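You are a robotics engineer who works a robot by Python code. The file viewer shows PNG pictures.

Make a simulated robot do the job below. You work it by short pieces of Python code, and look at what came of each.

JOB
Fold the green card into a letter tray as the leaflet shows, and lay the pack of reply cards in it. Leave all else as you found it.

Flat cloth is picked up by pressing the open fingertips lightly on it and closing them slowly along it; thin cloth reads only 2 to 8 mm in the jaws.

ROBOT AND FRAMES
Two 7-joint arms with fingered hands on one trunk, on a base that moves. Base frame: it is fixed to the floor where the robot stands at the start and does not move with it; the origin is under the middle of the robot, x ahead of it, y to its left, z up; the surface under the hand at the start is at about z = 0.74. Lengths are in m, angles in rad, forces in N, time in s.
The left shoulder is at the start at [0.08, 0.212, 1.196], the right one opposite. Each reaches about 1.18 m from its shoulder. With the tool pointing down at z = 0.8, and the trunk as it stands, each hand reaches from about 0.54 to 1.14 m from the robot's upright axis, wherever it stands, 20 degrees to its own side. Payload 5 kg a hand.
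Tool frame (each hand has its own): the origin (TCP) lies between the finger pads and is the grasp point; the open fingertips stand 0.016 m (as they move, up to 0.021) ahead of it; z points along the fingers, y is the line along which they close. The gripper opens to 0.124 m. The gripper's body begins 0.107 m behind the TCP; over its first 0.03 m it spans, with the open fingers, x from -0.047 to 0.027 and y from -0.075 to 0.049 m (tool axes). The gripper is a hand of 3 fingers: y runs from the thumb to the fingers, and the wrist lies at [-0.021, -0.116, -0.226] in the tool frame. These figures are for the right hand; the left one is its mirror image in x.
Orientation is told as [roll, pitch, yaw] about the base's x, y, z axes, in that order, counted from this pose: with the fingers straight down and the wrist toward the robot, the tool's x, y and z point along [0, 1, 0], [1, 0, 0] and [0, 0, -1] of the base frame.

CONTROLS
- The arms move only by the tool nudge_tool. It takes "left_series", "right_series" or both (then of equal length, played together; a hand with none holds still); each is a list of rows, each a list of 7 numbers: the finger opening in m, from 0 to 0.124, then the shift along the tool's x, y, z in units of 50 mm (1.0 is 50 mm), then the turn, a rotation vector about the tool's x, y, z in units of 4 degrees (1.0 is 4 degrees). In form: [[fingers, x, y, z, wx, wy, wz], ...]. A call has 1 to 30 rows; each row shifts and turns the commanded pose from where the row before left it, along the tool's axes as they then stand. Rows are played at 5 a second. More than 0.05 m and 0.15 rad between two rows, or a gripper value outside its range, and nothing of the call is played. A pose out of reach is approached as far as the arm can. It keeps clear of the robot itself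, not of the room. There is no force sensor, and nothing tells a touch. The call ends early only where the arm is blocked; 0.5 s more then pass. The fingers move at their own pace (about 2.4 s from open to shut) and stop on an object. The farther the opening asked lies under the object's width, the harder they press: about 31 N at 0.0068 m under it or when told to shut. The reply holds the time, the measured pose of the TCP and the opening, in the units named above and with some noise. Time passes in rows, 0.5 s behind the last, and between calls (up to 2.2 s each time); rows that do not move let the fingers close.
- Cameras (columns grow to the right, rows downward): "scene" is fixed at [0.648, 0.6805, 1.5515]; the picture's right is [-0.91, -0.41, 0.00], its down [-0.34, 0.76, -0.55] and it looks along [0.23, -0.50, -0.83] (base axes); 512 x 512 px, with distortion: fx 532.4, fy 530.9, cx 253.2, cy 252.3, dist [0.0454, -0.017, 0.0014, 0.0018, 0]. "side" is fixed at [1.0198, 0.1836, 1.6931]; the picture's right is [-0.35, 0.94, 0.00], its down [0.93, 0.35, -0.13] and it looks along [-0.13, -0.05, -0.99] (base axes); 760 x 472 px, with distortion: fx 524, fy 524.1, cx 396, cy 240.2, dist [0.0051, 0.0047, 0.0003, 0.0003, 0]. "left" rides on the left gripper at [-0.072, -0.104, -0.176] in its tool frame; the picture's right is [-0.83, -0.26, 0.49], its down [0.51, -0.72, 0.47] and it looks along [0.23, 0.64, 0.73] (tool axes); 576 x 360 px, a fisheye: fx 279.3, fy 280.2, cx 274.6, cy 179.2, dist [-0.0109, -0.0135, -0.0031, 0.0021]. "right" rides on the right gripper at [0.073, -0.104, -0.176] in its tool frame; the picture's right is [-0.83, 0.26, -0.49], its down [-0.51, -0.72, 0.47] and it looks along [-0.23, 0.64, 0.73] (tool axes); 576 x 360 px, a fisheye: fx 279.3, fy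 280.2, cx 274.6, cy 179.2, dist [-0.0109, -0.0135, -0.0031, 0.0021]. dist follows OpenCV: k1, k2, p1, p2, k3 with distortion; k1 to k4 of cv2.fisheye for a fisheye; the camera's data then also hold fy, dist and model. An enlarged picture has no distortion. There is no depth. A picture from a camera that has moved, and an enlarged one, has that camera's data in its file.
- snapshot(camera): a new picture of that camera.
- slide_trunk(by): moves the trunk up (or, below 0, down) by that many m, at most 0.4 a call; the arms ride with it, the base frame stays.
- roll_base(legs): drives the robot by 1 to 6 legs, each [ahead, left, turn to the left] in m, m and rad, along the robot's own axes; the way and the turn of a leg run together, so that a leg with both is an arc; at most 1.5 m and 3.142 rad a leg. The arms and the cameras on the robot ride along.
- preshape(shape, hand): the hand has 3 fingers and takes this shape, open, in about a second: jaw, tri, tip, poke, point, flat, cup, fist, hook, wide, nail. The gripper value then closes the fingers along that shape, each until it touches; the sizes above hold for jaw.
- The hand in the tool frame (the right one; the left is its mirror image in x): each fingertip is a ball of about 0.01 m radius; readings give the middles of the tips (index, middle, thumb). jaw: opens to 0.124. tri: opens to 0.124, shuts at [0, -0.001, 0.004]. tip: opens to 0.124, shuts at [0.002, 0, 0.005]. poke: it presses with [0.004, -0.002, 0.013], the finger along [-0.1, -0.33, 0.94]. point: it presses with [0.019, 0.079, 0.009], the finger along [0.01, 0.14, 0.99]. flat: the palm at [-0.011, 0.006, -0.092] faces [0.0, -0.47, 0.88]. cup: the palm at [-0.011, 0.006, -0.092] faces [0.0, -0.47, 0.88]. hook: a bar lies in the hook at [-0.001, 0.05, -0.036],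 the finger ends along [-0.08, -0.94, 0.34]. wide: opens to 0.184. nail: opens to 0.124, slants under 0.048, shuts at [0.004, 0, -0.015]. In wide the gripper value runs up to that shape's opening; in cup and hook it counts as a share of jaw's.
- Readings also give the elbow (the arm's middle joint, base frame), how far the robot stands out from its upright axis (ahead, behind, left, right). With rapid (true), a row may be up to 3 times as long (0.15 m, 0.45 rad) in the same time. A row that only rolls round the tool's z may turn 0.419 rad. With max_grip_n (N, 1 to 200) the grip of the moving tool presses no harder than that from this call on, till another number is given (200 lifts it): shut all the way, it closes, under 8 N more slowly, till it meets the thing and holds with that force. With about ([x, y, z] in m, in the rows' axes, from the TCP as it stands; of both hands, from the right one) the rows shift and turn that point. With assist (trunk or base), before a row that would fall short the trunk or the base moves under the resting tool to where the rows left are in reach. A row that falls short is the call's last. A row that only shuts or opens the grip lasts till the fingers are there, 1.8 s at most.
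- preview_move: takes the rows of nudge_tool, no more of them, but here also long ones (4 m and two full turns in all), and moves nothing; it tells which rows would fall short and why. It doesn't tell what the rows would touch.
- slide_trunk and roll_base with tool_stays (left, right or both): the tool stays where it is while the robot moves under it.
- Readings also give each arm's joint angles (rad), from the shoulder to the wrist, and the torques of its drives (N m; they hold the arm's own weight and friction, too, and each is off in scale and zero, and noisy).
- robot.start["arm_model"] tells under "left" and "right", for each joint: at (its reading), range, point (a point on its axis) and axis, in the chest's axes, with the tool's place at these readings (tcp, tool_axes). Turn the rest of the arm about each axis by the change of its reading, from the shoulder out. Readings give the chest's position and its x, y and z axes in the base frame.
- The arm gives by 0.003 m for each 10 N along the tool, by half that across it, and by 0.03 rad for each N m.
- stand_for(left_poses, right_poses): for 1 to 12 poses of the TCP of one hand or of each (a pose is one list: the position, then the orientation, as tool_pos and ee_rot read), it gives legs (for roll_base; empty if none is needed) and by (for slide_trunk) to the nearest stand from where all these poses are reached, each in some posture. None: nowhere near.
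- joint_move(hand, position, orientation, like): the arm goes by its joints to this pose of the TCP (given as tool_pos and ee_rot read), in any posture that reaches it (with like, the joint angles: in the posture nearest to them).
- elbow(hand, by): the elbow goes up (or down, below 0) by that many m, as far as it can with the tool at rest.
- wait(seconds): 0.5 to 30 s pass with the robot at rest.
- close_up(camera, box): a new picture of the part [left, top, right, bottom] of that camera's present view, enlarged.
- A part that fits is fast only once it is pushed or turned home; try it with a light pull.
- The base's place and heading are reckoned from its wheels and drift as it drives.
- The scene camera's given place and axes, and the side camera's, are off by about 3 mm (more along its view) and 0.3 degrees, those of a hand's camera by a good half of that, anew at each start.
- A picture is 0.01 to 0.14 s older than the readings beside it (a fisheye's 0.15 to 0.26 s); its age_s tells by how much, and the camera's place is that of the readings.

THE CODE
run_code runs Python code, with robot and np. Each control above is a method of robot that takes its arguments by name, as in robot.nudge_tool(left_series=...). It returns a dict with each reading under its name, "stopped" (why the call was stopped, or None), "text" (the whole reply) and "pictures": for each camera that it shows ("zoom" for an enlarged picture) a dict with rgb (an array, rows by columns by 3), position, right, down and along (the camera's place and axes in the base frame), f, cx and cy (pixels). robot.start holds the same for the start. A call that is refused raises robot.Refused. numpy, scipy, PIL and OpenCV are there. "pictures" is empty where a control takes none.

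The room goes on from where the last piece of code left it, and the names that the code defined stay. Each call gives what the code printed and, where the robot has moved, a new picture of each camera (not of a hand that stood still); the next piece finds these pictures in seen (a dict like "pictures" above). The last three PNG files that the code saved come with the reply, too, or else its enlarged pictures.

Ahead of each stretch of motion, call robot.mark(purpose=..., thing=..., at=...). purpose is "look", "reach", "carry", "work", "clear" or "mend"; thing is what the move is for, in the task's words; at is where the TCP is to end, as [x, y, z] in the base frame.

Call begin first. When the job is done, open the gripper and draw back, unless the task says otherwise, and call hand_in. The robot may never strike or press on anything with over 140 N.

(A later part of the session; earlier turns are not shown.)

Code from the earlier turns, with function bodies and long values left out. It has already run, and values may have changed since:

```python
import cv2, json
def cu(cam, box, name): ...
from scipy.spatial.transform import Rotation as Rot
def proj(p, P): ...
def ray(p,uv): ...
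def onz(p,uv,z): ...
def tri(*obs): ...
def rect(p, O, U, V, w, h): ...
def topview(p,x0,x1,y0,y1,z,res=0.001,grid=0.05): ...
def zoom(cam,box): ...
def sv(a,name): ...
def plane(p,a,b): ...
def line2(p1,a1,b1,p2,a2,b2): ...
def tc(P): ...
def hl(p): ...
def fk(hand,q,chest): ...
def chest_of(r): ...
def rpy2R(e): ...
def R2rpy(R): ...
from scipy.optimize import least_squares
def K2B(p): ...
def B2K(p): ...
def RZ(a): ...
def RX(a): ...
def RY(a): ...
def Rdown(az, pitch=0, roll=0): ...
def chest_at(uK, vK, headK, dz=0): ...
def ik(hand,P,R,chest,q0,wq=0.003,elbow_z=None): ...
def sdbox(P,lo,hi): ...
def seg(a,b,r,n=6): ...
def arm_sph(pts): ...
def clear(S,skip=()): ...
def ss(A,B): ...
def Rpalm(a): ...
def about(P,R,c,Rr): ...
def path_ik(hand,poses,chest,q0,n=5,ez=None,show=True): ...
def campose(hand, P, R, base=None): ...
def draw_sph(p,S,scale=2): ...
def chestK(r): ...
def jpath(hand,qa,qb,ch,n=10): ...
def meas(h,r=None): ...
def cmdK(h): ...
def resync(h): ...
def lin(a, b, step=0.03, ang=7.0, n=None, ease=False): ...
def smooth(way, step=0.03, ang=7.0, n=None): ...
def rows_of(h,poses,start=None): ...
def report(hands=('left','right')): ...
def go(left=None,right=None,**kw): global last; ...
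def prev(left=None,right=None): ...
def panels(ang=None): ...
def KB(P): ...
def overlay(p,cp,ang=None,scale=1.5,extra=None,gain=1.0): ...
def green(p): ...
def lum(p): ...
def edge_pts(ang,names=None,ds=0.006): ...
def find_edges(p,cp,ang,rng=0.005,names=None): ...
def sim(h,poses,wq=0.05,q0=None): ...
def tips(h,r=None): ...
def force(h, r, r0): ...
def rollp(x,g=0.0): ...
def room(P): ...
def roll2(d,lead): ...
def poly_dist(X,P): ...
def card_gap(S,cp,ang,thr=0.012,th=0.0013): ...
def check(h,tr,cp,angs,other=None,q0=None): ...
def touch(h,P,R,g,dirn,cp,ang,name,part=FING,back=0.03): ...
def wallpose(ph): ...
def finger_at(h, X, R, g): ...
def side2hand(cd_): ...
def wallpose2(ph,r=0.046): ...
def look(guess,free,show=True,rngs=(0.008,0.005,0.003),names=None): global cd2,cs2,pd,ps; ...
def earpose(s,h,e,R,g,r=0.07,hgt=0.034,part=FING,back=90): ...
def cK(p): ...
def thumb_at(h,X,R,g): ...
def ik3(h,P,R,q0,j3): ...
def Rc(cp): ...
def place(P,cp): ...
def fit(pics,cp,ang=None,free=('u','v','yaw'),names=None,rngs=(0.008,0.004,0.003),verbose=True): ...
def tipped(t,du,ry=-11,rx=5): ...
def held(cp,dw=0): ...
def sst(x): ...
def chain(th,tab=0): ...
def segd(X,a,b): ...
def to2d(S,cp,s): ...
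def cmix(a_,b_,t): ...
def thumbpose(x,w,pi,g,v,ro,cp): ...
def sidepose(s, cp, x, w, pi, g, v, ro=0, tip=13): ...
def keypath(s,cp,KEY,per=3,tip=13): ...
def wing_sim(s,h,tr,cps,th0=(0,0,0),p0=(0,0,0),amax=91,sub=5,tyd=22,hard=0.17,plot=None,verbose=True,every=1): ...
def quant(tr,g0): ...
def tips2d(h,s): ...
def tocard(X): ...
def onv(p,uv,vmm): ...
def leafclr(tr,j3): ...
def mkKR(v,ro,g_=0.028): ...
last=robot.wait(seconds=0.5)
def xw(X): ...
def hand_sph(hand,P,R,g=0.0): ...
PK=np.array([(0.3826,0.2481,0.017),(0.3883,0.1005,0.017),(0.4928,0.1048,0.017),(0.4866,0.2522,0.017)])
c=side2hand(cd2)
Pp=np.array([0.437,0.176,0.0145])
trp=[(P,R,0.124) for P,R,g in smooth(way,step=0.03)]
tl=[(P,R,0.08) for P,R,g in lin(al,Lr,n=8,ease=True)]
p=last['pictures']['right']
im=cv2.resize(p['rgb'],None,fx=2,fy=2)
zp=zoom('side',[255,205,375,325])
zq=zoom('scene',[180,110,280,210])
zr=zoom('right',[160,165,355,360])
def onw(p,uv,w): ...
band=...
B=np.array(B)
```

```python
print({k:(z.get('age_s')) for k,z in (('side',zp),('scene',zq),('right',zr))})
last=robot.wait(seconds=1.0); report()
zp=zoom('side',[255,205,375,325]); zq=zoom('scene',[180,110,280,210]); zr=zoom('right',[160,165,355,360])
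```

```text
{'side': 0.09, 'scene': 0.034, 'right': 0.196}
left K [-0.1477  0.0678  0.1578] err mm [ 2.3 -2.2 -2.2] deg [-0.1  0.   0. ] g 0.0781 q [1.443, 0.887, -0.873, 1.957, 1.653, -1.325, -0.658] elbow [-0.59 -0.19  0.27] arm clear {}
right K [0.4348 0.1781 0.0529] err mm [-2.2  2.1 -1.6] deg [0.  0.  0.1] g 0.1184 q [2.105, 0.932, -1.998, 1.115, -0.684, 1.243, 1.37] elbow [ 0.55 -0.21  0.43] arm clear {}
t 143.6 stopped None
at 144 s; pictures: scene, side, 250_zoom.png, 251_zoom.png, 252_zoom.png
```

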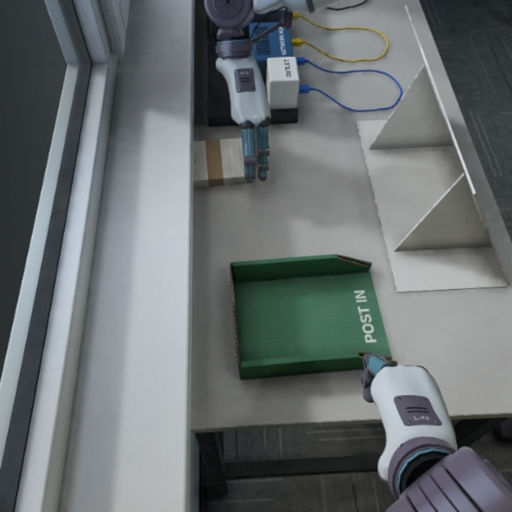

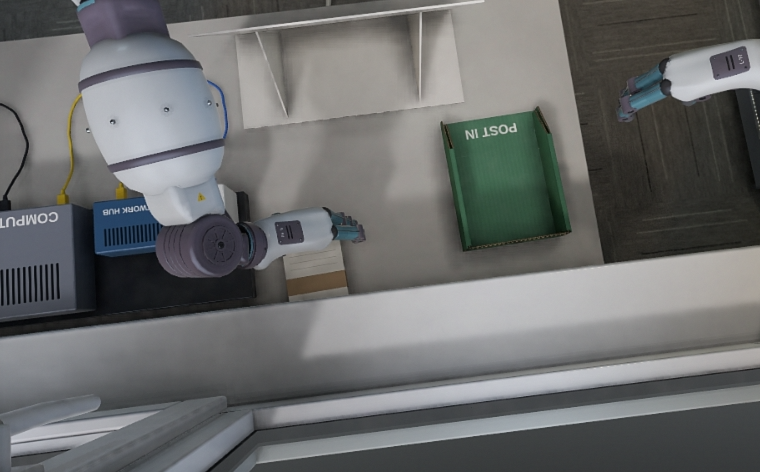

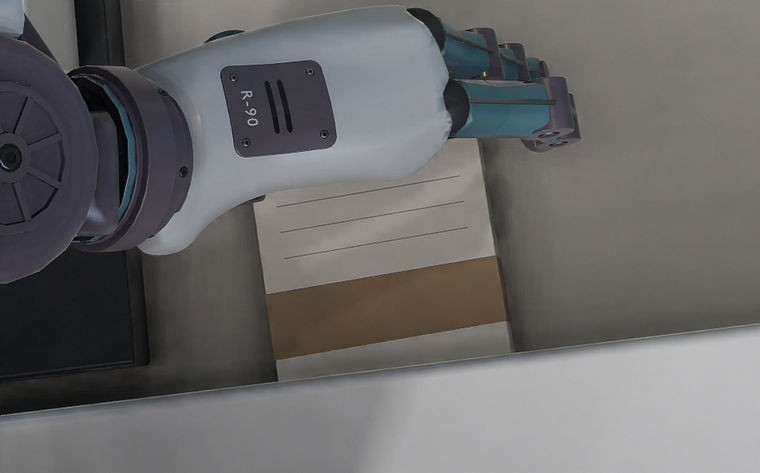

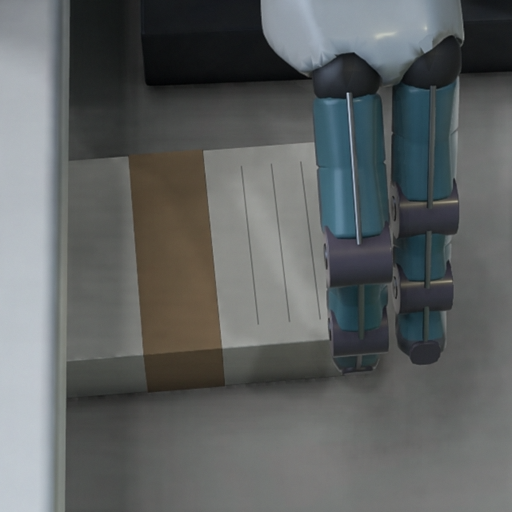

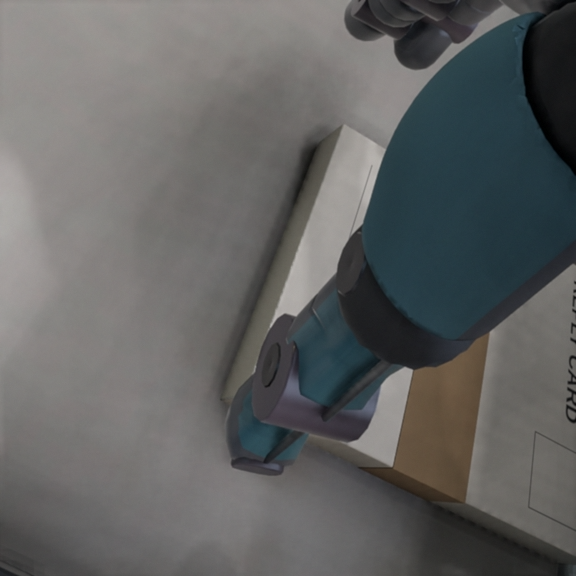

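```python
def bandpose(z,uvs,w):
    B=np.array([onw(z,uv,w) for uv in uvs]); return B.tolist(),np.round(B.mean(0),4),round(np.degrees(np.arctan2(*((B[0]+B[1]-B[2]-B[3])[[1,0]]))),2)
print('side',bandpose(zp,((266,293),(275,359),(497,256),(506,321)),0.017))
print('scene',bandpose(zq,((203,151),(129,157),(221,348),(144,354)),0.02))
print('right cam',onw(zr,(343,125),0.015),onw(zr,(392,467),0.015),onw(zr,(465,501),0.015))
last=robot.wait(seconds=0.5)
zp2=zoom('side',[255,205,375,325]); print(np.abs(zp2['rgb'][230:340,250:520].astype(int)-zp['rgb'][230:340,250:520]).mean())
zw=zoom('right',[300,150,510,360])
```

```text
side ([[0.4959, 0.2413, 0.017], [0.4957, 0.2713, 0.017], [0.3905, 0.2411, 0.017], [0.3907, 0.2708, 0.017]], array([0.4432, 0.2561, 0.017 ]), np.float64(0.19))
scene ([[0.4971, 0.2464, 0.02], [0.4963, 0.2762, 0.02], [0.392, 0.2452, 0.02], [0.3915, 0.2746, 0.02]], array([0.4442, 0.2606, 0.02  ]), np.float64(0.76))
right cam [0.3929 0.1855 0.015 ] [0.4963 0.2418 0.015 ] [0.4957 0.2717 0.015 ]
0.9942985409652076
at 144 s; pictures: scene, side, 255_zoom.png, 256_zoom.png
```

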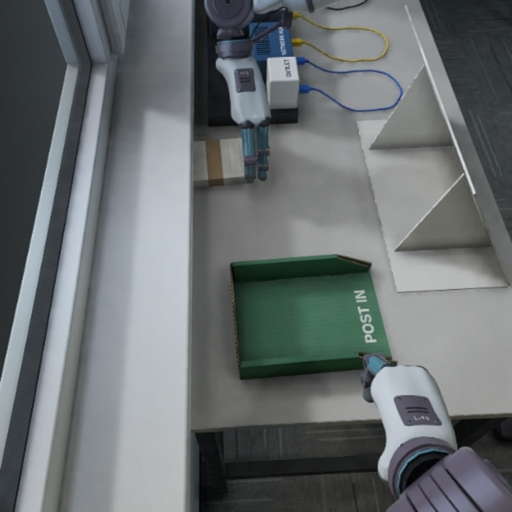

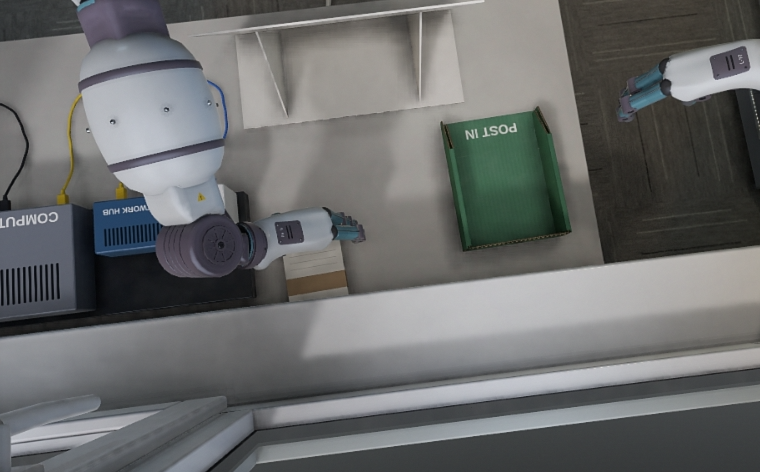

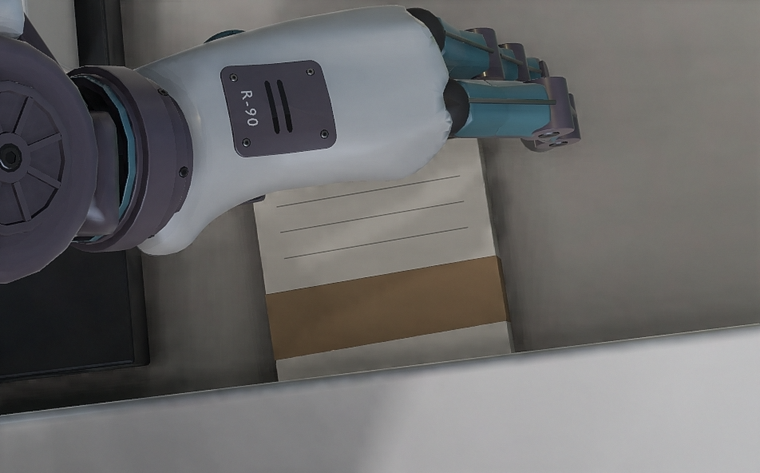

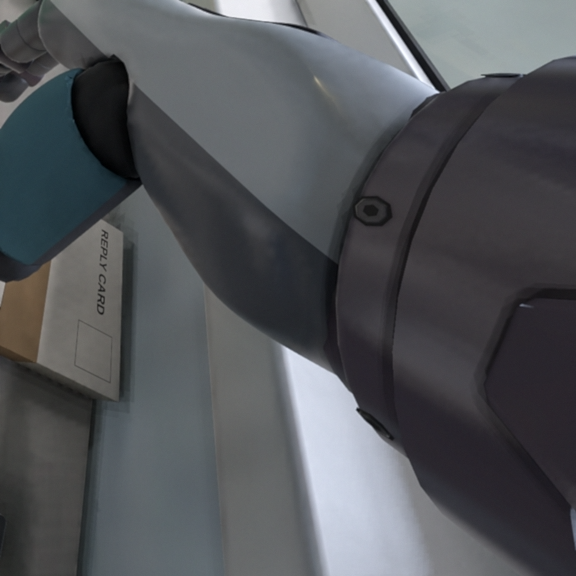

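```python
ar=cmdK('right'); Rp=Rdown(180.4,0,0); Pp=np.array([0.4438,0.242,0.016])
dn=smooth([ar,(np.array([0.4435,0.222,0.047]),Rp,0.124),(np.array([0.4438,0.240,0.030]),Rp,0.124),(Pp,Rp,0.124)],n=5)
print(leafclr(dn,-2.0))
box=np.array([[x,y,z,0] for x in (-0.047,0.027) for y in (-0.075,0.049) for z in (-0.107,-0.137)],float); box[:,:3]=Pp+box[:,:3]@Rp.T
print(np.round(room(box[:,:3])['sill'],3))
print('sill edge from side cam',onw(zp2,(20,412),0.137),onw(zp2,(500,353),0.137))
prev(right=dn)
```

```text
([52, 52, 52, 47, 36], {'table': 0.004, 'outlet': 0.041, 'pack': -0.0, 'sill': -0.001, 'leaflet': 0.036, 'wall': 0.045})
[0.    0.016 0.005 0.017 0.074 0.076 0.079 0.081]
sill edge from side cam [0.5729 0.2834 0.137 ] [0.3847 0.2901 0.137 ]
every row is in reach
right fingertips at the last pose, as now bent (base frame): [[0.967, 0.082, 0.755], [0.988, 0.097, 0.754], [1.046, -0.036, 0.757]]
at 144 s; pictures: scene, side
```

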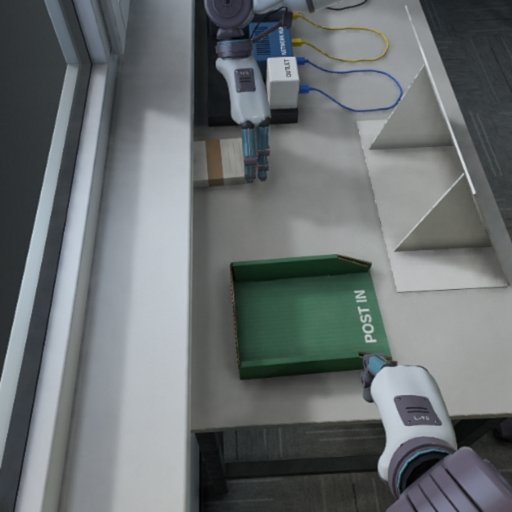

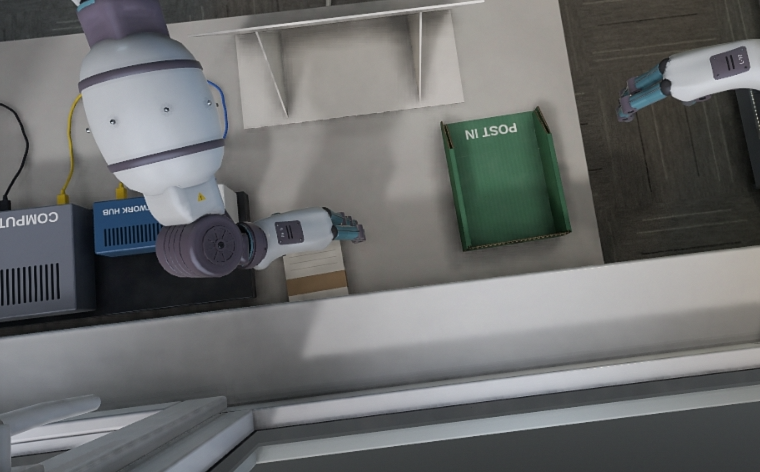

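```python
for ro_ in (-8,8):
    R=Rdown(180.4,0,ro_); print(ro_,np.round(R@np.array([0,0,-0.1]),3))
sg=-8 if (Rdown(180.4,0,-8)@np.array([0,0,-0.1]))[1]<0 else 8
Rp=Rdown(180.4,0,sg); Pp=np.array([0.4438,0.235,0.0165])
dn=smooth([ar,(np.array([0.4435,0.217,0.047]),Rp,0.124),(np.array([0.4438,0.232,0.031]),Rp,0.124),(Pp,Rp,0.124)],n=5)
for j3 in (-1.9,-2.0): print(leafclr(dn,j3))
box=np.array([[x,y,z,0] for x in (-0.047,0.027) for y in (-0.075,0.049) for z in (-0.107,-0.137)],float); box[:,:3]=Pp+box[:,:3]@Rp.T
print(np.round(room(box[:,:3])['sill'],3))
print(np.round(Pp+np.array([[0.009,0.0625,0.004],[-0.016,0.0625,0.005],[0,-0.0625,0.002]])@Rp.T,4))
Rt=RZ(c['yaw']-0.4)@Rp; Pt=place([0.0955,0.130,0],c); Pt[2]=0.0195
car=smooth([(Pp,Rp,0),(np.array([0.442,0.228,0.04]),Rp,0),(np.array([0.40,0.19,0.08]),Rp,0),(np.array([0.28,0.15,0.102]),Rt,0),(Pt+[0.025,0,0.082],Rt,0),(Pt+[0,0,0.06],Rt,0),(Pt,Rt,0)],step=0.03)
for j3 in (-1.9,-2.0): print(leafclr([(P,R,0.105) for P,R,g in car],j3))
prev(right=dn+car)
```

```text
-8 [ 0.    -0.014  0.099]
8 [-0.     0.014  0.099]
([44, 42, 38, 31, 22], {'table': 0.004, 'leaflet': 0.022, 'outlet': 0.041, 'pack': 0.0, 'sill': 0.023})
([52, 51, 48, 40, 32], {'table': 0.004, 'outlet': 0.041, 'pack': 0.0, 'leaflet': 0.032, 'sill': 0.023})
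[0.022 0.034 0.027 0.038 0.096 0.1   0.101 0.105]
[[0.3814 0.2262 0.0113]
 [0.3812 0.2511 0.0138]
 [0.5063 0.2357 0.0145]]
([37, 47, 49, 51, 53, 55, 57, 57, 57, 58, 60, 61, 64, 65, 52, 35, 15], {'table': 0.007, 'sill': 0.045, 'leaflet': 0.015, 'pack': 0.009})
([47, 55, 58, 60, 62, 64, 65, 65, 66, 67, 69, 71, 74, 76, 64, 48, 29], {'table': 0.007, 'sill': 0.045, 'leaflet': 0.029, 'pack': 0.009})
every row is in reach
right fingertips at the last pose, as now bent (base frame): [[0.694, 0.336, 0.758], [0.715, 0.349, 0.761], [0.772, 0.216, 0.762]]
at 144 s; pictures: scene, side
```

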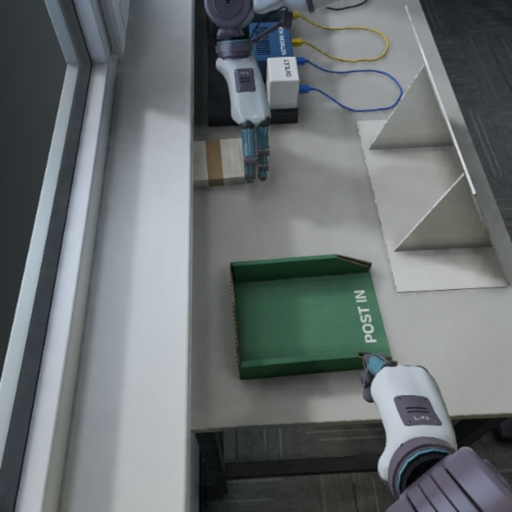

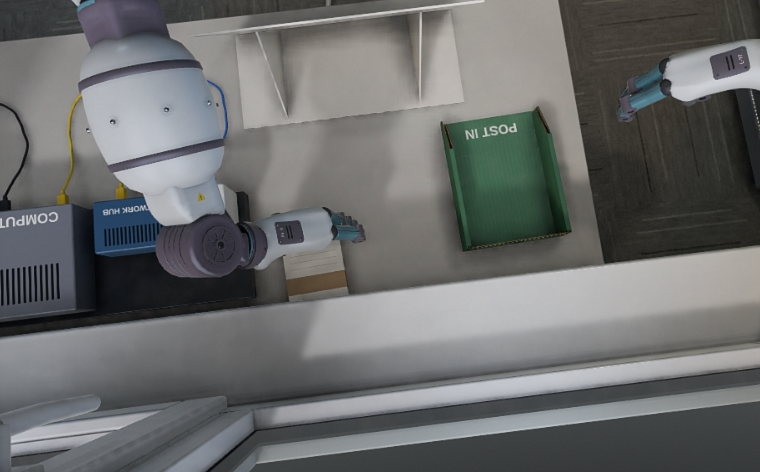

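```python
Rp=Rdown(180.4,0.7,-6); Pp=np.array([0.4438,0.235,0.0148])
dn=smooth([ar,(np.array([0.4435,0.217,0.046]),Rp,0.124),(np.array([0.4438,0.232,0.030]),Rp,0.124),(Pp,Rp,0.124)],n=5)
robot.mark(purpose='reach',thing='pack of reply cards',at=K2B(Pp).tolist())
go(right=dn)
print(np.round(tips('right'),4))
zp=zoom('side',[255,205,375,325]); zq=zoom('scene',[180,110,280,210]); zr=zoom('right',[160,130,390,360])
```

```text
right K [0.4431 0.2331 0.0133] err mm [-0.7 -1.9 -1.5] deg [-0.4  0.4 -0.1] g 0.1184 q [1.988, 0.833, -1.923, 0.899, -0.63, 1.211, 1.237] elbow [ 0.52 -0.18  0.4 ] arm clear {'leaflet': 0.023}
t 145.6 stopped None
[[0.3738 0.2238 0.0094]
 [0.3714 0.2494 0.0118]
 [0.515  0.2344 0.0098]]
at 146 s; pictures: scene, right, side, 263_zoom.png, 264_zoom.png, 265_zoom.png
```

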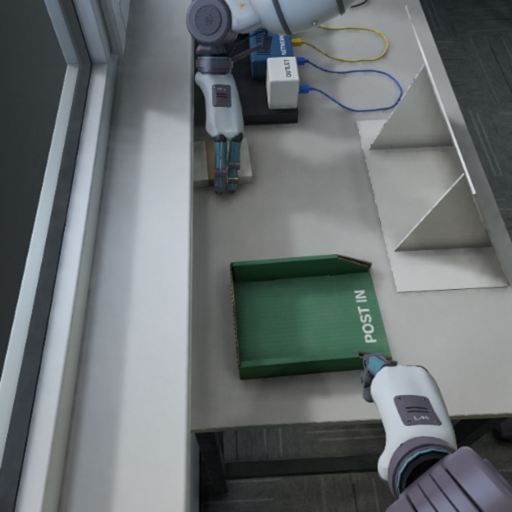

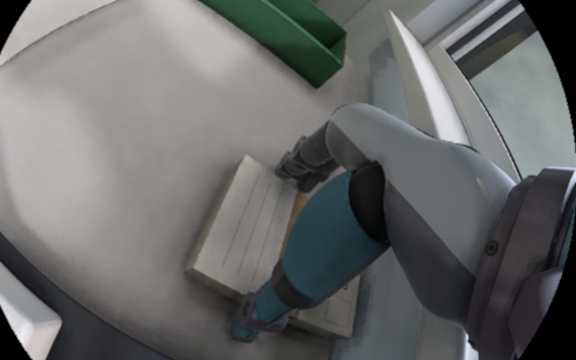

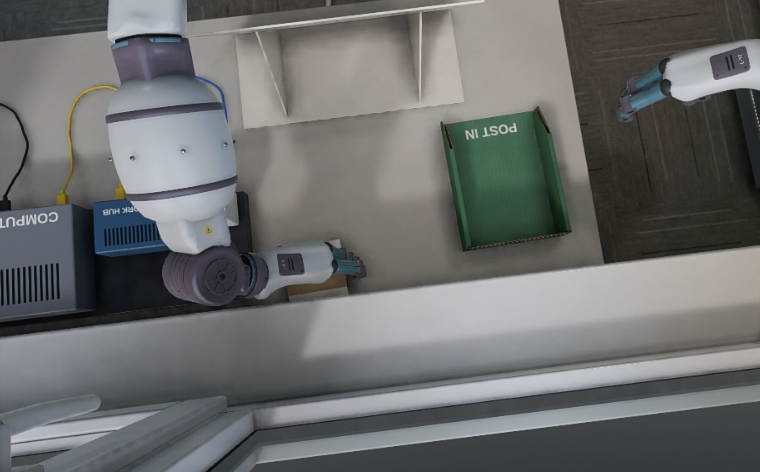

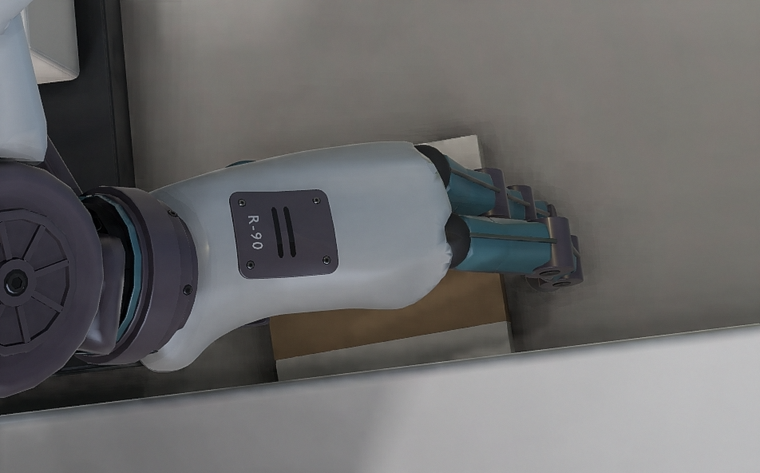

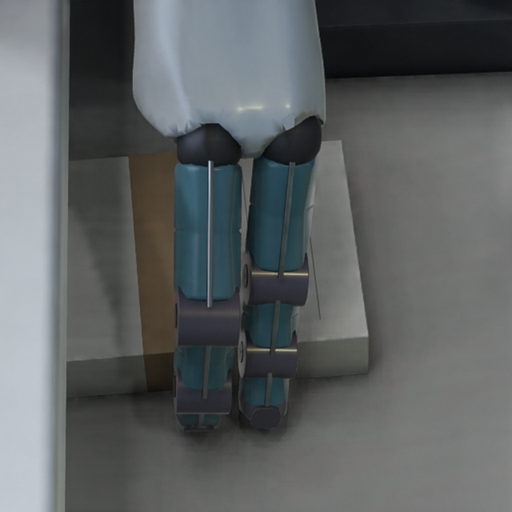

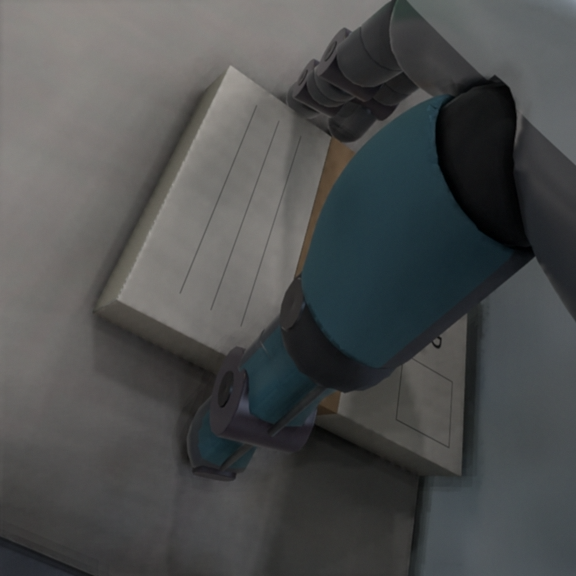

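```python
go(right=[(Pp,Rp,0.0)],max_grip_n=25)
print(np.round(tips('right'),4),last['right_fingertips'])
if 0.095<last['right_grip_width']<0.112:
    Rt=RZ(c['yaw']-0.4)@Rp; Pt=place([0.0955,0.128,0],c); Pt[2]=0.0178
    robot.mark(purpose='carry',thing='pack of reply cards',at=K2B(Pt).tolist())
    lift=[(Pp+[0,-0.0005,0.006],Rp,0.0),(Pp+[-0.001,-0.004,0.016],Rp,0.0),(Pp+[-0.003,-0.012,0.029],Rp,0.0)]
    go(right=lift)
    print(np.round(tips('right'),4),last['right_fingertips'])
    last=robot.wait(seconds=0.5) if False else last
zq=zoom('scene',[180,100,280,200]); zr=zoom('right',[160,130,390,360])
```

```text
right K [0.4431 0.2332 0.0132] err mm [-0.7 -1.8 -1.6] deg [-0.4  0.3 -0.1] g 0.1133 q [1.99, 0.834, -1.925, 0.901, -0.63, 1.21, 1.237] elbow [ 0.52 -0.18  0.4 ] arm clear {'leaflet': 0.024}
t 146.8 stopped None
[[0.3761 0.2235 0.0086]
 [0.382  0.2485 0.0101]
 [0.5111 0.2344 0.0096]] [[0.0097, 0.067, 0.0048], [-0.0153, 0.0609, 0.0056], [-0.0005, -0.068, 0.0025]]
at 147 s; pictures: scene, right, side, 268_zoom.png, 269_zoom.png
```

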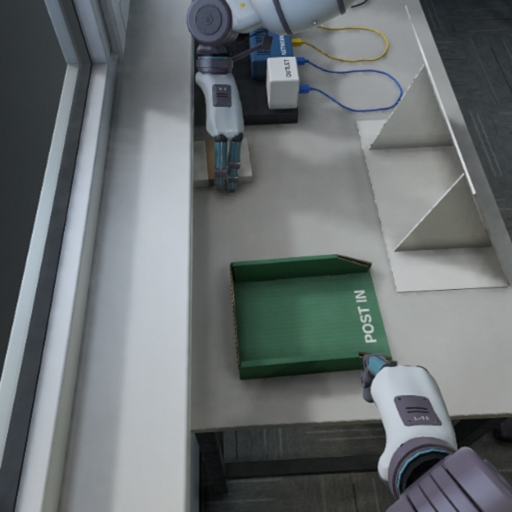

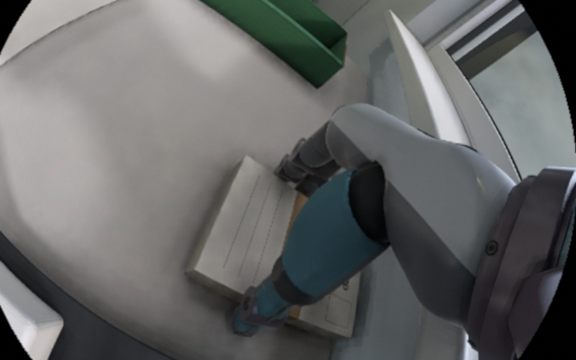

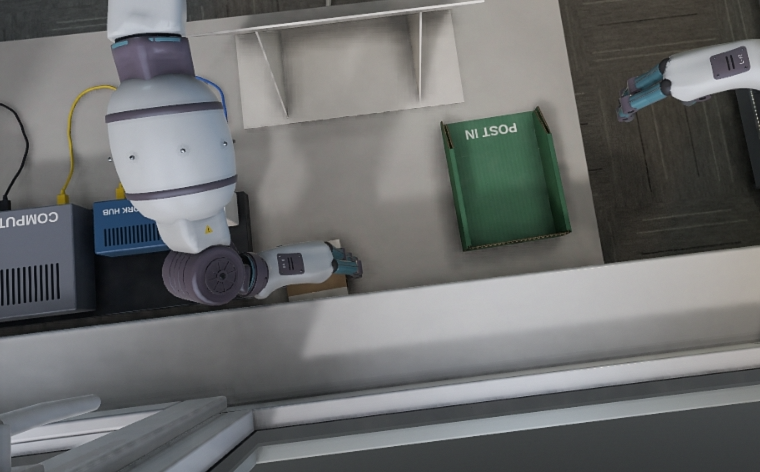

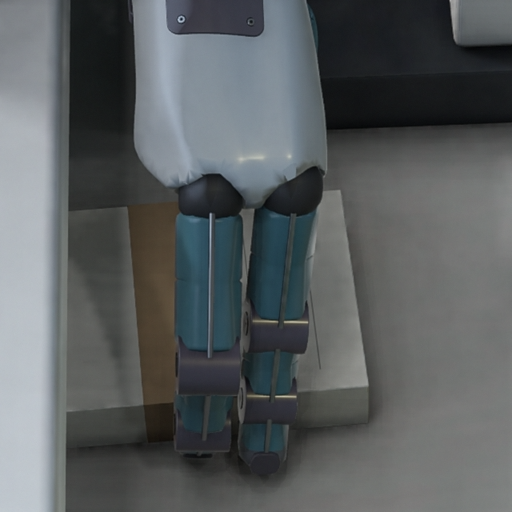

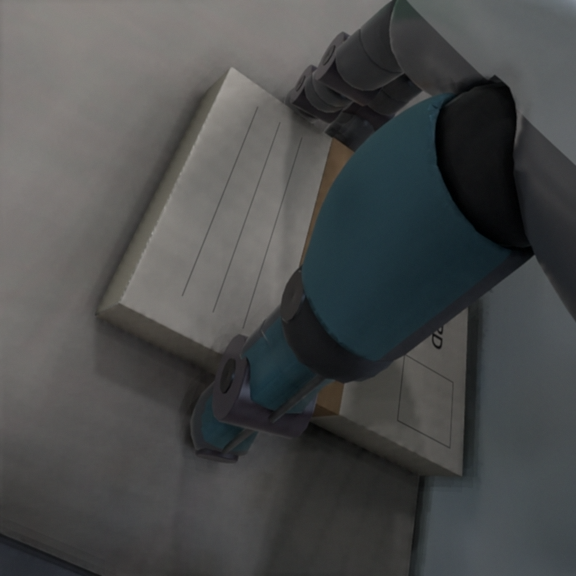

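```python
last=robot.wait(seconds=1.0); report(['right']); print(np.round(tips('right'),4),last['right_fingertips'])
```

```text
right K [0.4424 0.2358 0.0131] err mm [-1.4  0.8 -1.7] deg [-0.2  0.  -0. ] g 0.1097 q [1.991, 0.834, -1.927, 0.902, -0.634, 1.206, 1.239] elbow [ 0.52 -0.18  0.4 ] arm clear {'leaflet': 0.024}
t 147.8 stopped None
[[0.3822 0.2274 0.0061]
 [0.3831 0.2518 0.0103]
 [0.5046 0.237  0.0069]] [[0.0086, 0.0602, 0.007], [-0.0161, 0.0591, 0.0052], [-0.0002, -0.0623, 0.0054]]
at 148 s; pictures: scene, right, side
```

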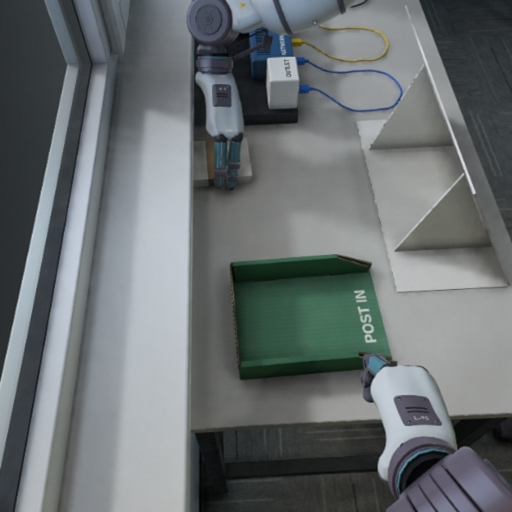

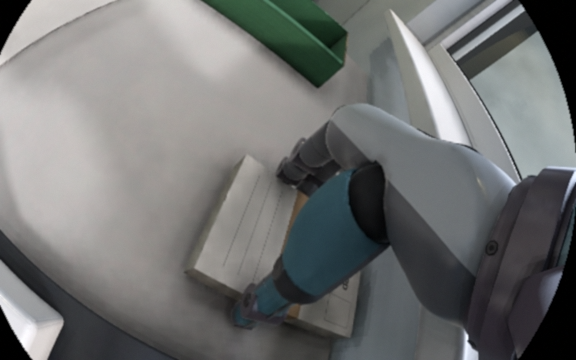

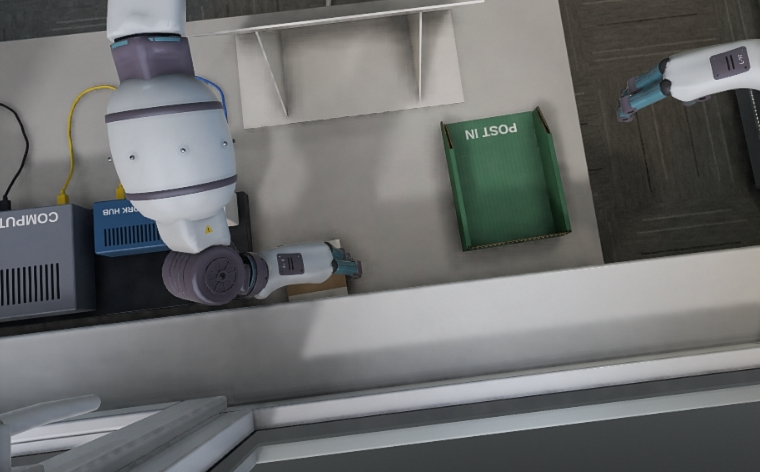

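```python
Rt=RZ(c['yaw']-0.4)@Rp; Pt=place([0.0955,0.128,0],c); Pt[2]=0.0178
robot.mark(purpose='carry',thing='pack of reply cards',at=K2B(Pt).tolist())
lift=[(Pp+[0,-0.0005,0.005],Rp,0.0),(Pp+[-0.001,-0.004,0.015],Rp,0.0),(Pp+[-0.003,-0.014,0.028],Rp,0.0)]
go(right=lift)
print(np.round(tips('right'),4),last['right_fingertips'])
zq=zoom('scene',[180,95,280,195]); zr2=zoom('right',[160,130,390,360])
```

```text
right K [0.4402 0.2213 0.041 ] err mm [-0.6  0.3 -1.8] deg [ 0.1  0.  -0.2] g 0.1092 q [2.044, 0.895, -1.932, 1.018, -0.665, 1.185, 1.293] elbow [ 0.54 -0.2   0.42] arm clear {'leaflet': 0.038}
t 148.8 stopped None
[[0.3799 0.2131 0.0339]
 [0.3814 0.2368 0.0392]
 [0.5011 0.2223 0.0361]] [[0.0086, 0.0602, 0.007], [-0.0155, 0.0587, 0.0042], [-0.0003, -0.061, 0.0042]]
at 149 s; pictures: scene, right, side, 274_zoom.png, 275_zoom.png
```

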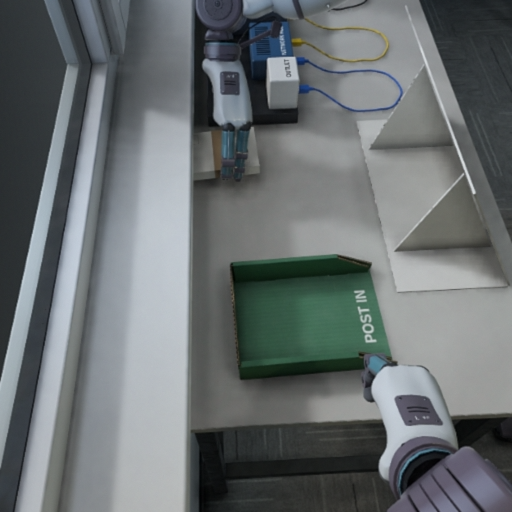

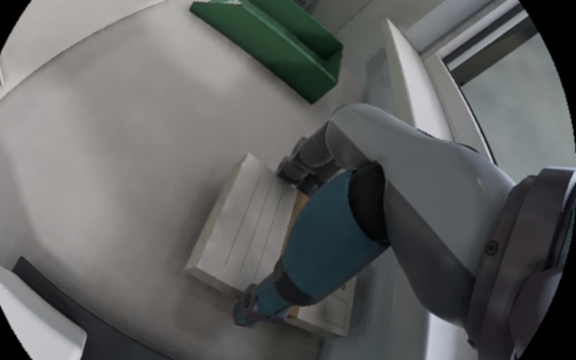

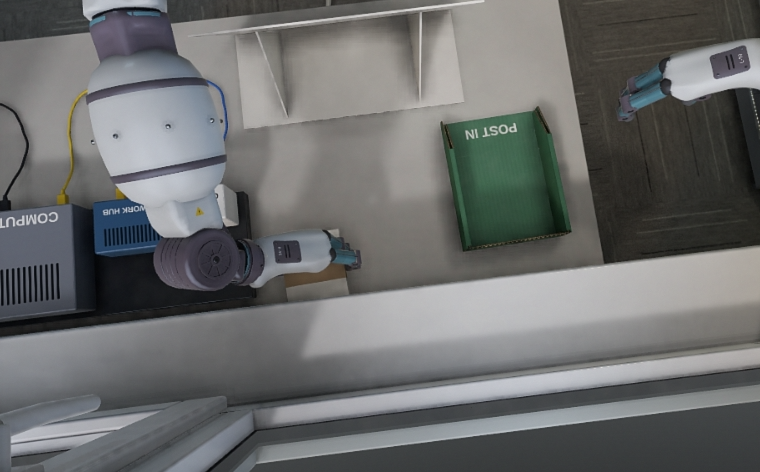

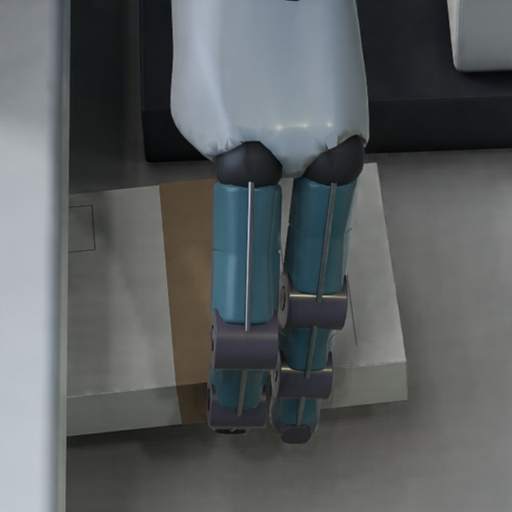

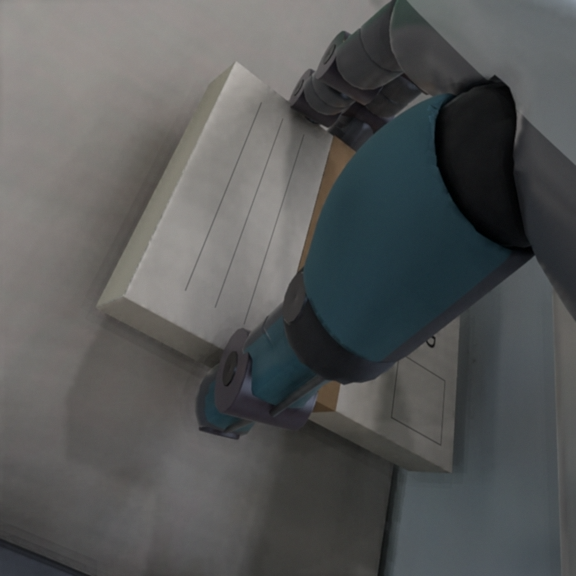

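```python
def packfit(z,obs,x0):
    def f(x):
        R=Rot.from_euler('xyz',x[3:6],degrees=True).as_matrix()
        X=np.array([o[0] for o in obs],float)/1000; X=x[:3]+X@R.T
        return (proj(z,KB(X))-np.array([o[1] for o in obs])).ravel()
    s=least_squares(f,x0); return np.round(s.x,4),np.round(np.abs(s.fun).max(),1)
o0=[((-52.5,-74,0),(232,67)),((52.5,-74,0),(117,301)),((52.5,74,0),(462,475)),((-52.5,-15,0),(333,138)),((52.5,15,0),(340,415))]
o1=[((-52.5,-74,0),(236,62)),((52.5,-74,0),(124,295)),((52.5,74,0),(452,472)),((-52.5,-15,0),(333,137)),((52.5,15,0),(335,411))]
print(packfit(zr,o0,[0.443,0.258,0.016,0,0,0])); print(packfit(zr2,o1,[0.44,0.244,0.044,0,0,0]))
```

```text
(array([0.4436, 0.2583, 0.0143, 0.6322, 0.398 , 0.5181]), np.float64(3.0))
(array([ 0.439 ,  0.2455,  0.041 , -2.0555, -0.126 ,  0.4382]), np.float64(4.1))
at 149 s; pictures: none, as the robot has not moved
```

```python
Rt=RZ(c['yaw']-0.4)@RX(1.5)@Rp; Pt=place([0.0955,0.126,0],c); Pt[2]=0.018
a=cmdK('right')
car=smooth([a,(np.array([0.415,0.19,0.075]),Rp,0),(np.array([0.30,0.145,0.102]),Rt,0),(Pt+[0.05,0,0.083],Rt,0),(Pt+[0.006,0,0.072],Rt,0),(Pt+[0,0,0.06],Rt,0)],n=40)
# ease in and out
ts=np.linspace(0,1,16)[1:]; ts=0.35*ts+0.65*(ts*ts*(3-2*ts)); idx=np.clip(np.round(ts*40).astype(int)-1,0,39)
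car=[car[i] for i in idx]
for P,R,g in car: print(np.round(P,3),end=' ')
print(); print(leafclr([(P,R,0.105) for P,R,g in car]+[(Pt,Rt,0.105)],-1.93))
robot.mark(purpose='carry',thing='pack of reply cards',at=K2B(Pt).tolist())
go(right=car)
print(tocard(tips('right')))
zs=zoom('side',[430,100,590,260]); zc=zoom('scene',[215,215,415,415]); zr=zoom('right',[130,100,390,360])
```

```text
[0.437 0.214 0.05 ] [0.427 0.202 0.064] [0.41  0.186 0.078] [0.394 0.177 0.084] [0.368 0.165 0.093] [0.328 0.152 0.1  ] [0.299 0.145 0.102] [0.26  0.137 0.102] [0.23  0.132 0.102] [0.19  0.126 0.102] [0.16  0.124 0.101] [0.14  0.123 0.101] [0.109 0.123 0.096] [0.094 0.123 0.088] [0.089 0.123 0.078] 
([44, 49, 52, 53, 55, 56, 56, 56, 56, 58, 61, 63, 64, 61, 55, 17], {'table': 0.006, 'leaflet': 0.017, 'pack': 0.018})
right K [0.0893 0.1237 0.0768] err mm [-0.1  0.2 -1.2] deg [-0.2 -0.1  0.3] g 0.1092 q [2.264, 0.778, -2.107, 1.785, -0.997, 0.599, 2.07] elbow [ 0.5  -0.16  0.49] arm clear {}
t 152.2 stopped None
[[ 35.2 118.2  70. ]
 [ 36.6 141.7  75.8]
 [157.8 127.9  71.8]]
at 152 s; pictures: scene, right, side, 278_zoom.png, 279_zoom.png, 280_zoom.png
```

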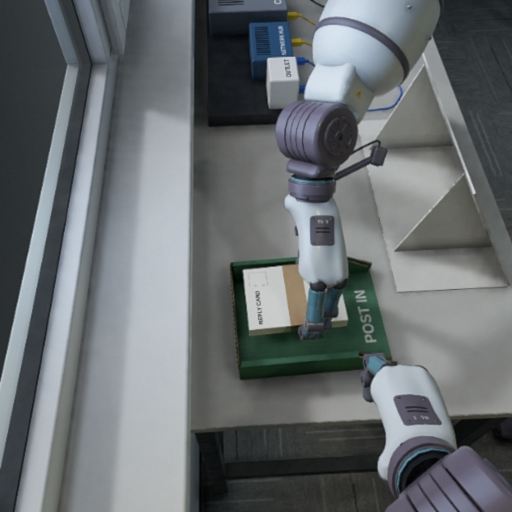

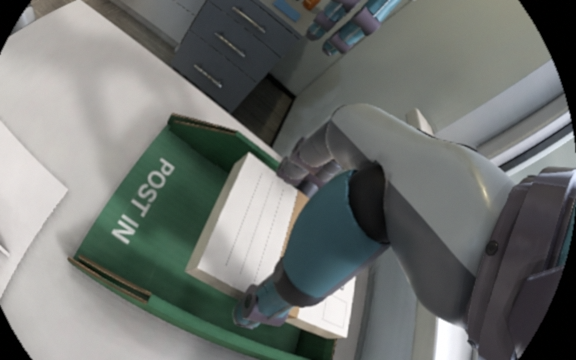

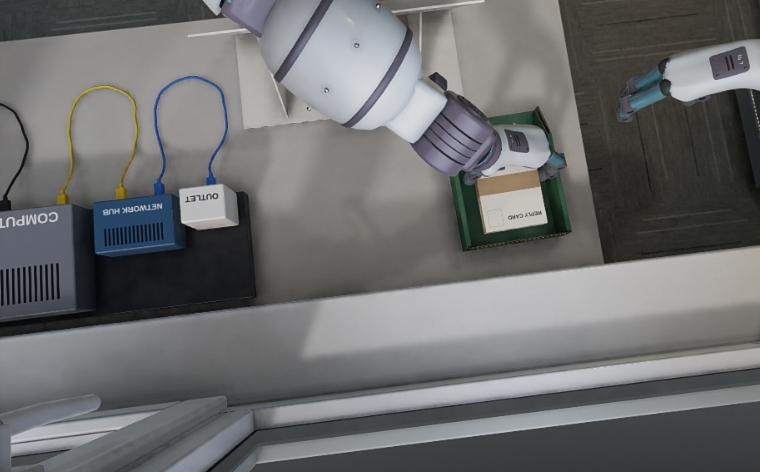

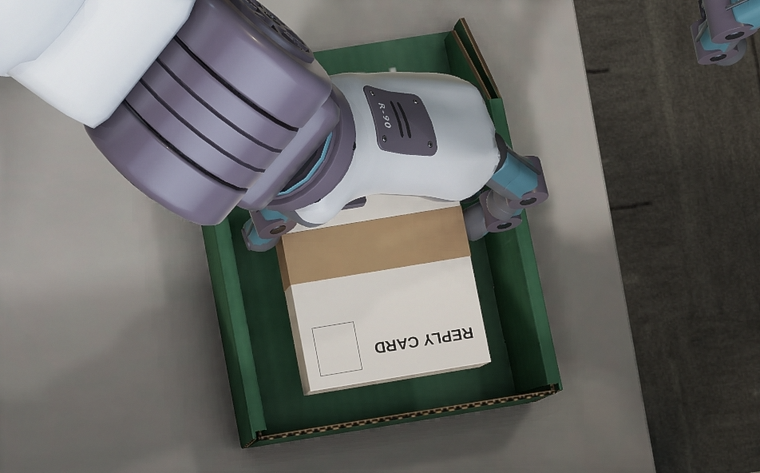

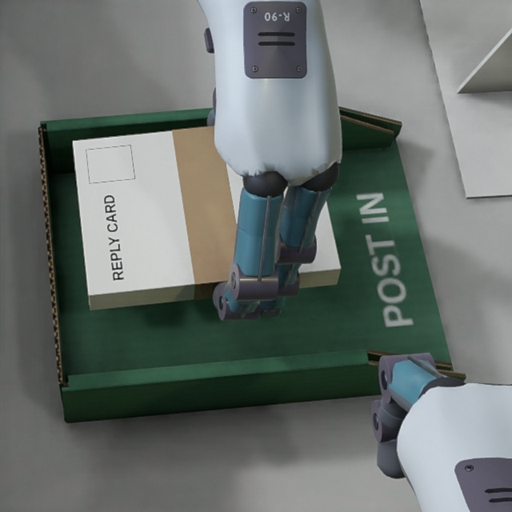

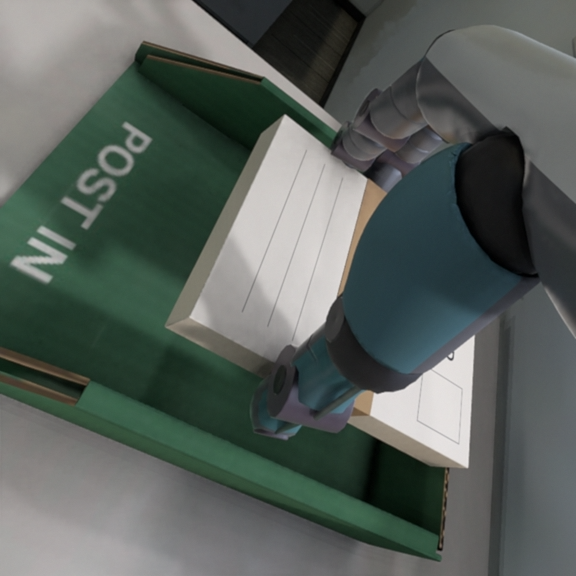

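```python
for nm,uv,w in (('mid DIP',(524,215),0.087),('mid PIP',(548,185),0.117),('thumb tip',(242,238),0.072),('thumb knuckle',(250,222),0.094),('L wall inner top',(522,240),0.057),('L wall outer top',(533,240),0.057),('R wall inner top',(221,240),0.057),('R outer top',(205,240),0.057),('pack back L',(491,361),0.075),('pack back R',(311,390),0.075),('back wall top',(400,415),0.055)):
    print(nm,tocard(onw(zs,uv,w))[0])
print(leafclr([(Pt,Rt,0.105)],-2.05))
zk=zoom('side',[450,140,580,215])
```

```text
mid DIP [ 10.1 143.6  87.6]
mid PIP [  4.3 135.4 117.6]
thumb tip [169.3 129.   72.6]
thumb knuckle [166.9 125.6  94.6]
L wall inner top [  3.5 151.8  57.6]
L wall outer top [ -2.9 152.7  57.6]
R wall inner top [179.2 124.9  57.6]
R outer top [188.5 123.5  57.6]
pack back L [ 41.  222.4  75.6]
pack back R [145.7 223.4  75.6]
back wall top [ 93.1 243.2  55.6]
([33], {'table': 0.006, 'leaflet': 0.033})
at 152 s; pictures: 282_zoom.png
```

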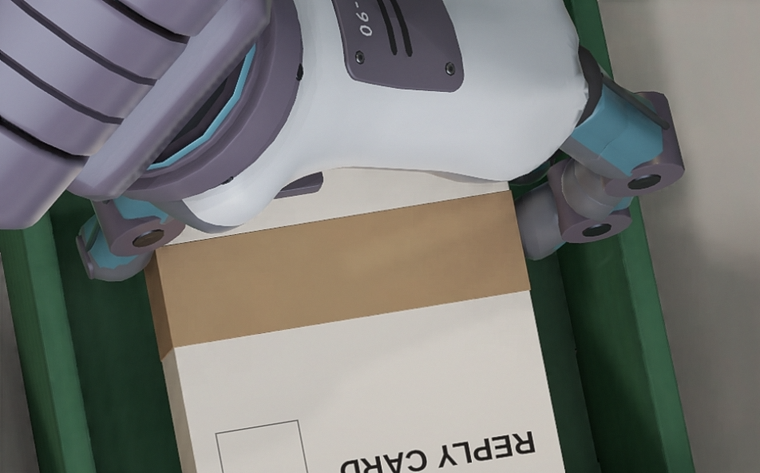

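```python
zc2=zoom('scene',[280,295,350,365])
def off(z):  # scene camera has a known small offset; report both
    return z
for nm,a_,b_ in (('PIP',(644,182),(238,285)),('DIP',(597,230),(221,304)),('pack back-left top',None,(89,295))):
    if a_ is None: X,e_=tri((zs,(491,361)),(zc,b_))
    else: X,e_=tri((zk,a_),(zc,b_))
    print(nm,tocard(B2K(X))[0],e_)
print('L inner top',tocard(onw(zk,(622,245),0.056))[0],'L outer top',tocard(onw(zk,(646,245),0.056))[0],'R inner top',tocard(onw(zk,(54,260),0.056))[0],'R outer top',tocard(onw(zk,(29,260),0.056))[0])
print('thumb tip outer',tocard(onw(zk,(78,250),0.071))[0],'thumb knuckle outer',tocard(onw(zk,(96,215),0.09))[0])
print('pack sides',tocard(onw(zk,(530,291),0.076))[0],tocard(onw(zk,(175,347),0.076))[0])
print(tocard(meas('right')[0]),tocard(tips('right')))
o2=[((-52.5,-74,0),(285,115)),((52.5,-74,0),(188,317)),((52.5,74,0),(468,466)),((-52.5,-15,0),(368,178)),((52.5,15,0),(370,414))]
print(packfit(zr,o2,[0.088,0.148,0.076,0,0,0]))
```

```text
PIP [ 20.  144.9 125.7] [0.0002, 0.0002]
DIP [ 24.3 150.3  93.2] [0.0011, 0.0011]
pack back-left top [ 42.2 224.3  79.9] [0.0013, 0.0013]
L inner top [  5.3 147.   56.6] L outer top [ -1.8 148.1  56.6] R inner top [173.7 126.   56.6] R outer top [181.  124.8  56.6]
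thumb tip outer [168.6 127.5  71.6] thumb knuckle outer [164.9 122.5  90.6]
pack sides [ 41.4 160.6  76.6] [146.5 161.4  76.6]
[[ 95.4 126.2  77.4]] [[ 35.2 118.2  70. ]
 [ 36.6 141.7  75.8]
 [157.8 127.9  71.8]]
(array([ 0.0875,  0.148 ,  0.0774, -1.023 ,  0.5354,  0.3165]), np.float64(2.8))
at 152 s; pictures: 283_zoom.png
```

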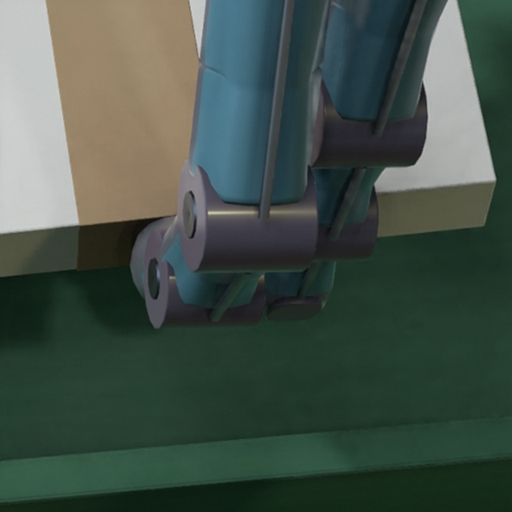

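```python
a=cmdK('right'); Pt2=Pt+[0,0,-0.0002]
dn2=[(a[0]+(Pt2-a[0])*t,Rt,0.0) for t in (0.2,0.5,0.77,0.93,1.0)]
robot.mark(purpose='carry',thing='pack of reply cards',at=K2B(Pt2).tolist())
go(right=dn2)
print(tocard(tips('right')))
zr=zoom('right',[130,100,390,360]); zc=zoom('scene',[215,235,415,435])
if last['stopped'] is None and meas('right')[0][2]<0.0205:
    robot.mark(purpose='clear',thing='pack of reply cards',at=K2B(Pt2+[0,0,0.1]).tolist())
    go(right=[(Pt2,Rt,0.110)])
    print(tocard(tips('right')),last['right_fingertips'])
zk=zoom('side',[450,140,580,215]); zr2=zoom('right',[130,100,390,360])
```

```text
right K [0.0898 0.1235 0.017 ] err mm [ 0.4  0.  -0.8] deg [-0.2  0.1  0.1] g 0.1092 q [2.168, 0.757, -2.108, 1.737, -1.012, 0.545, 2.018] elbow [ 0.49 -0.15  0.45] arm clear {'leaflet': 0.041}
t 153.5 stopped None
[[ 35.6 118.1  10.3]
 [ 37.1 141.7  16.2]
 [158.2 127.5  11.9]]
right K [0.0892 0.1231 0.018 ] err mm [-0.2 -0.4  0.2] deg [0.  0.1 0.2] g 0.1112 q [2.166, 0.757, -2.108, 1.737, -1.012, 0.545, 2.014] elbow [ 0.49 -0.15  0.46] arm clear {'leaflet': 0.04}
t 154.3 stopped None
[[ 33.8 118.1  11.7]
 [ 35.2 140.   15.7]
 [159.5 127.3  13.3]] [[0.0082, 0.0615, 0.0067], [-0.0141, 0.06, 0.0056], [-0.0008, -0.0642, 0.0046]]
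at 154 s; pictures: scene, right, side, 286_zoom.png, 288_zoom.png, 289_zoom.png
```

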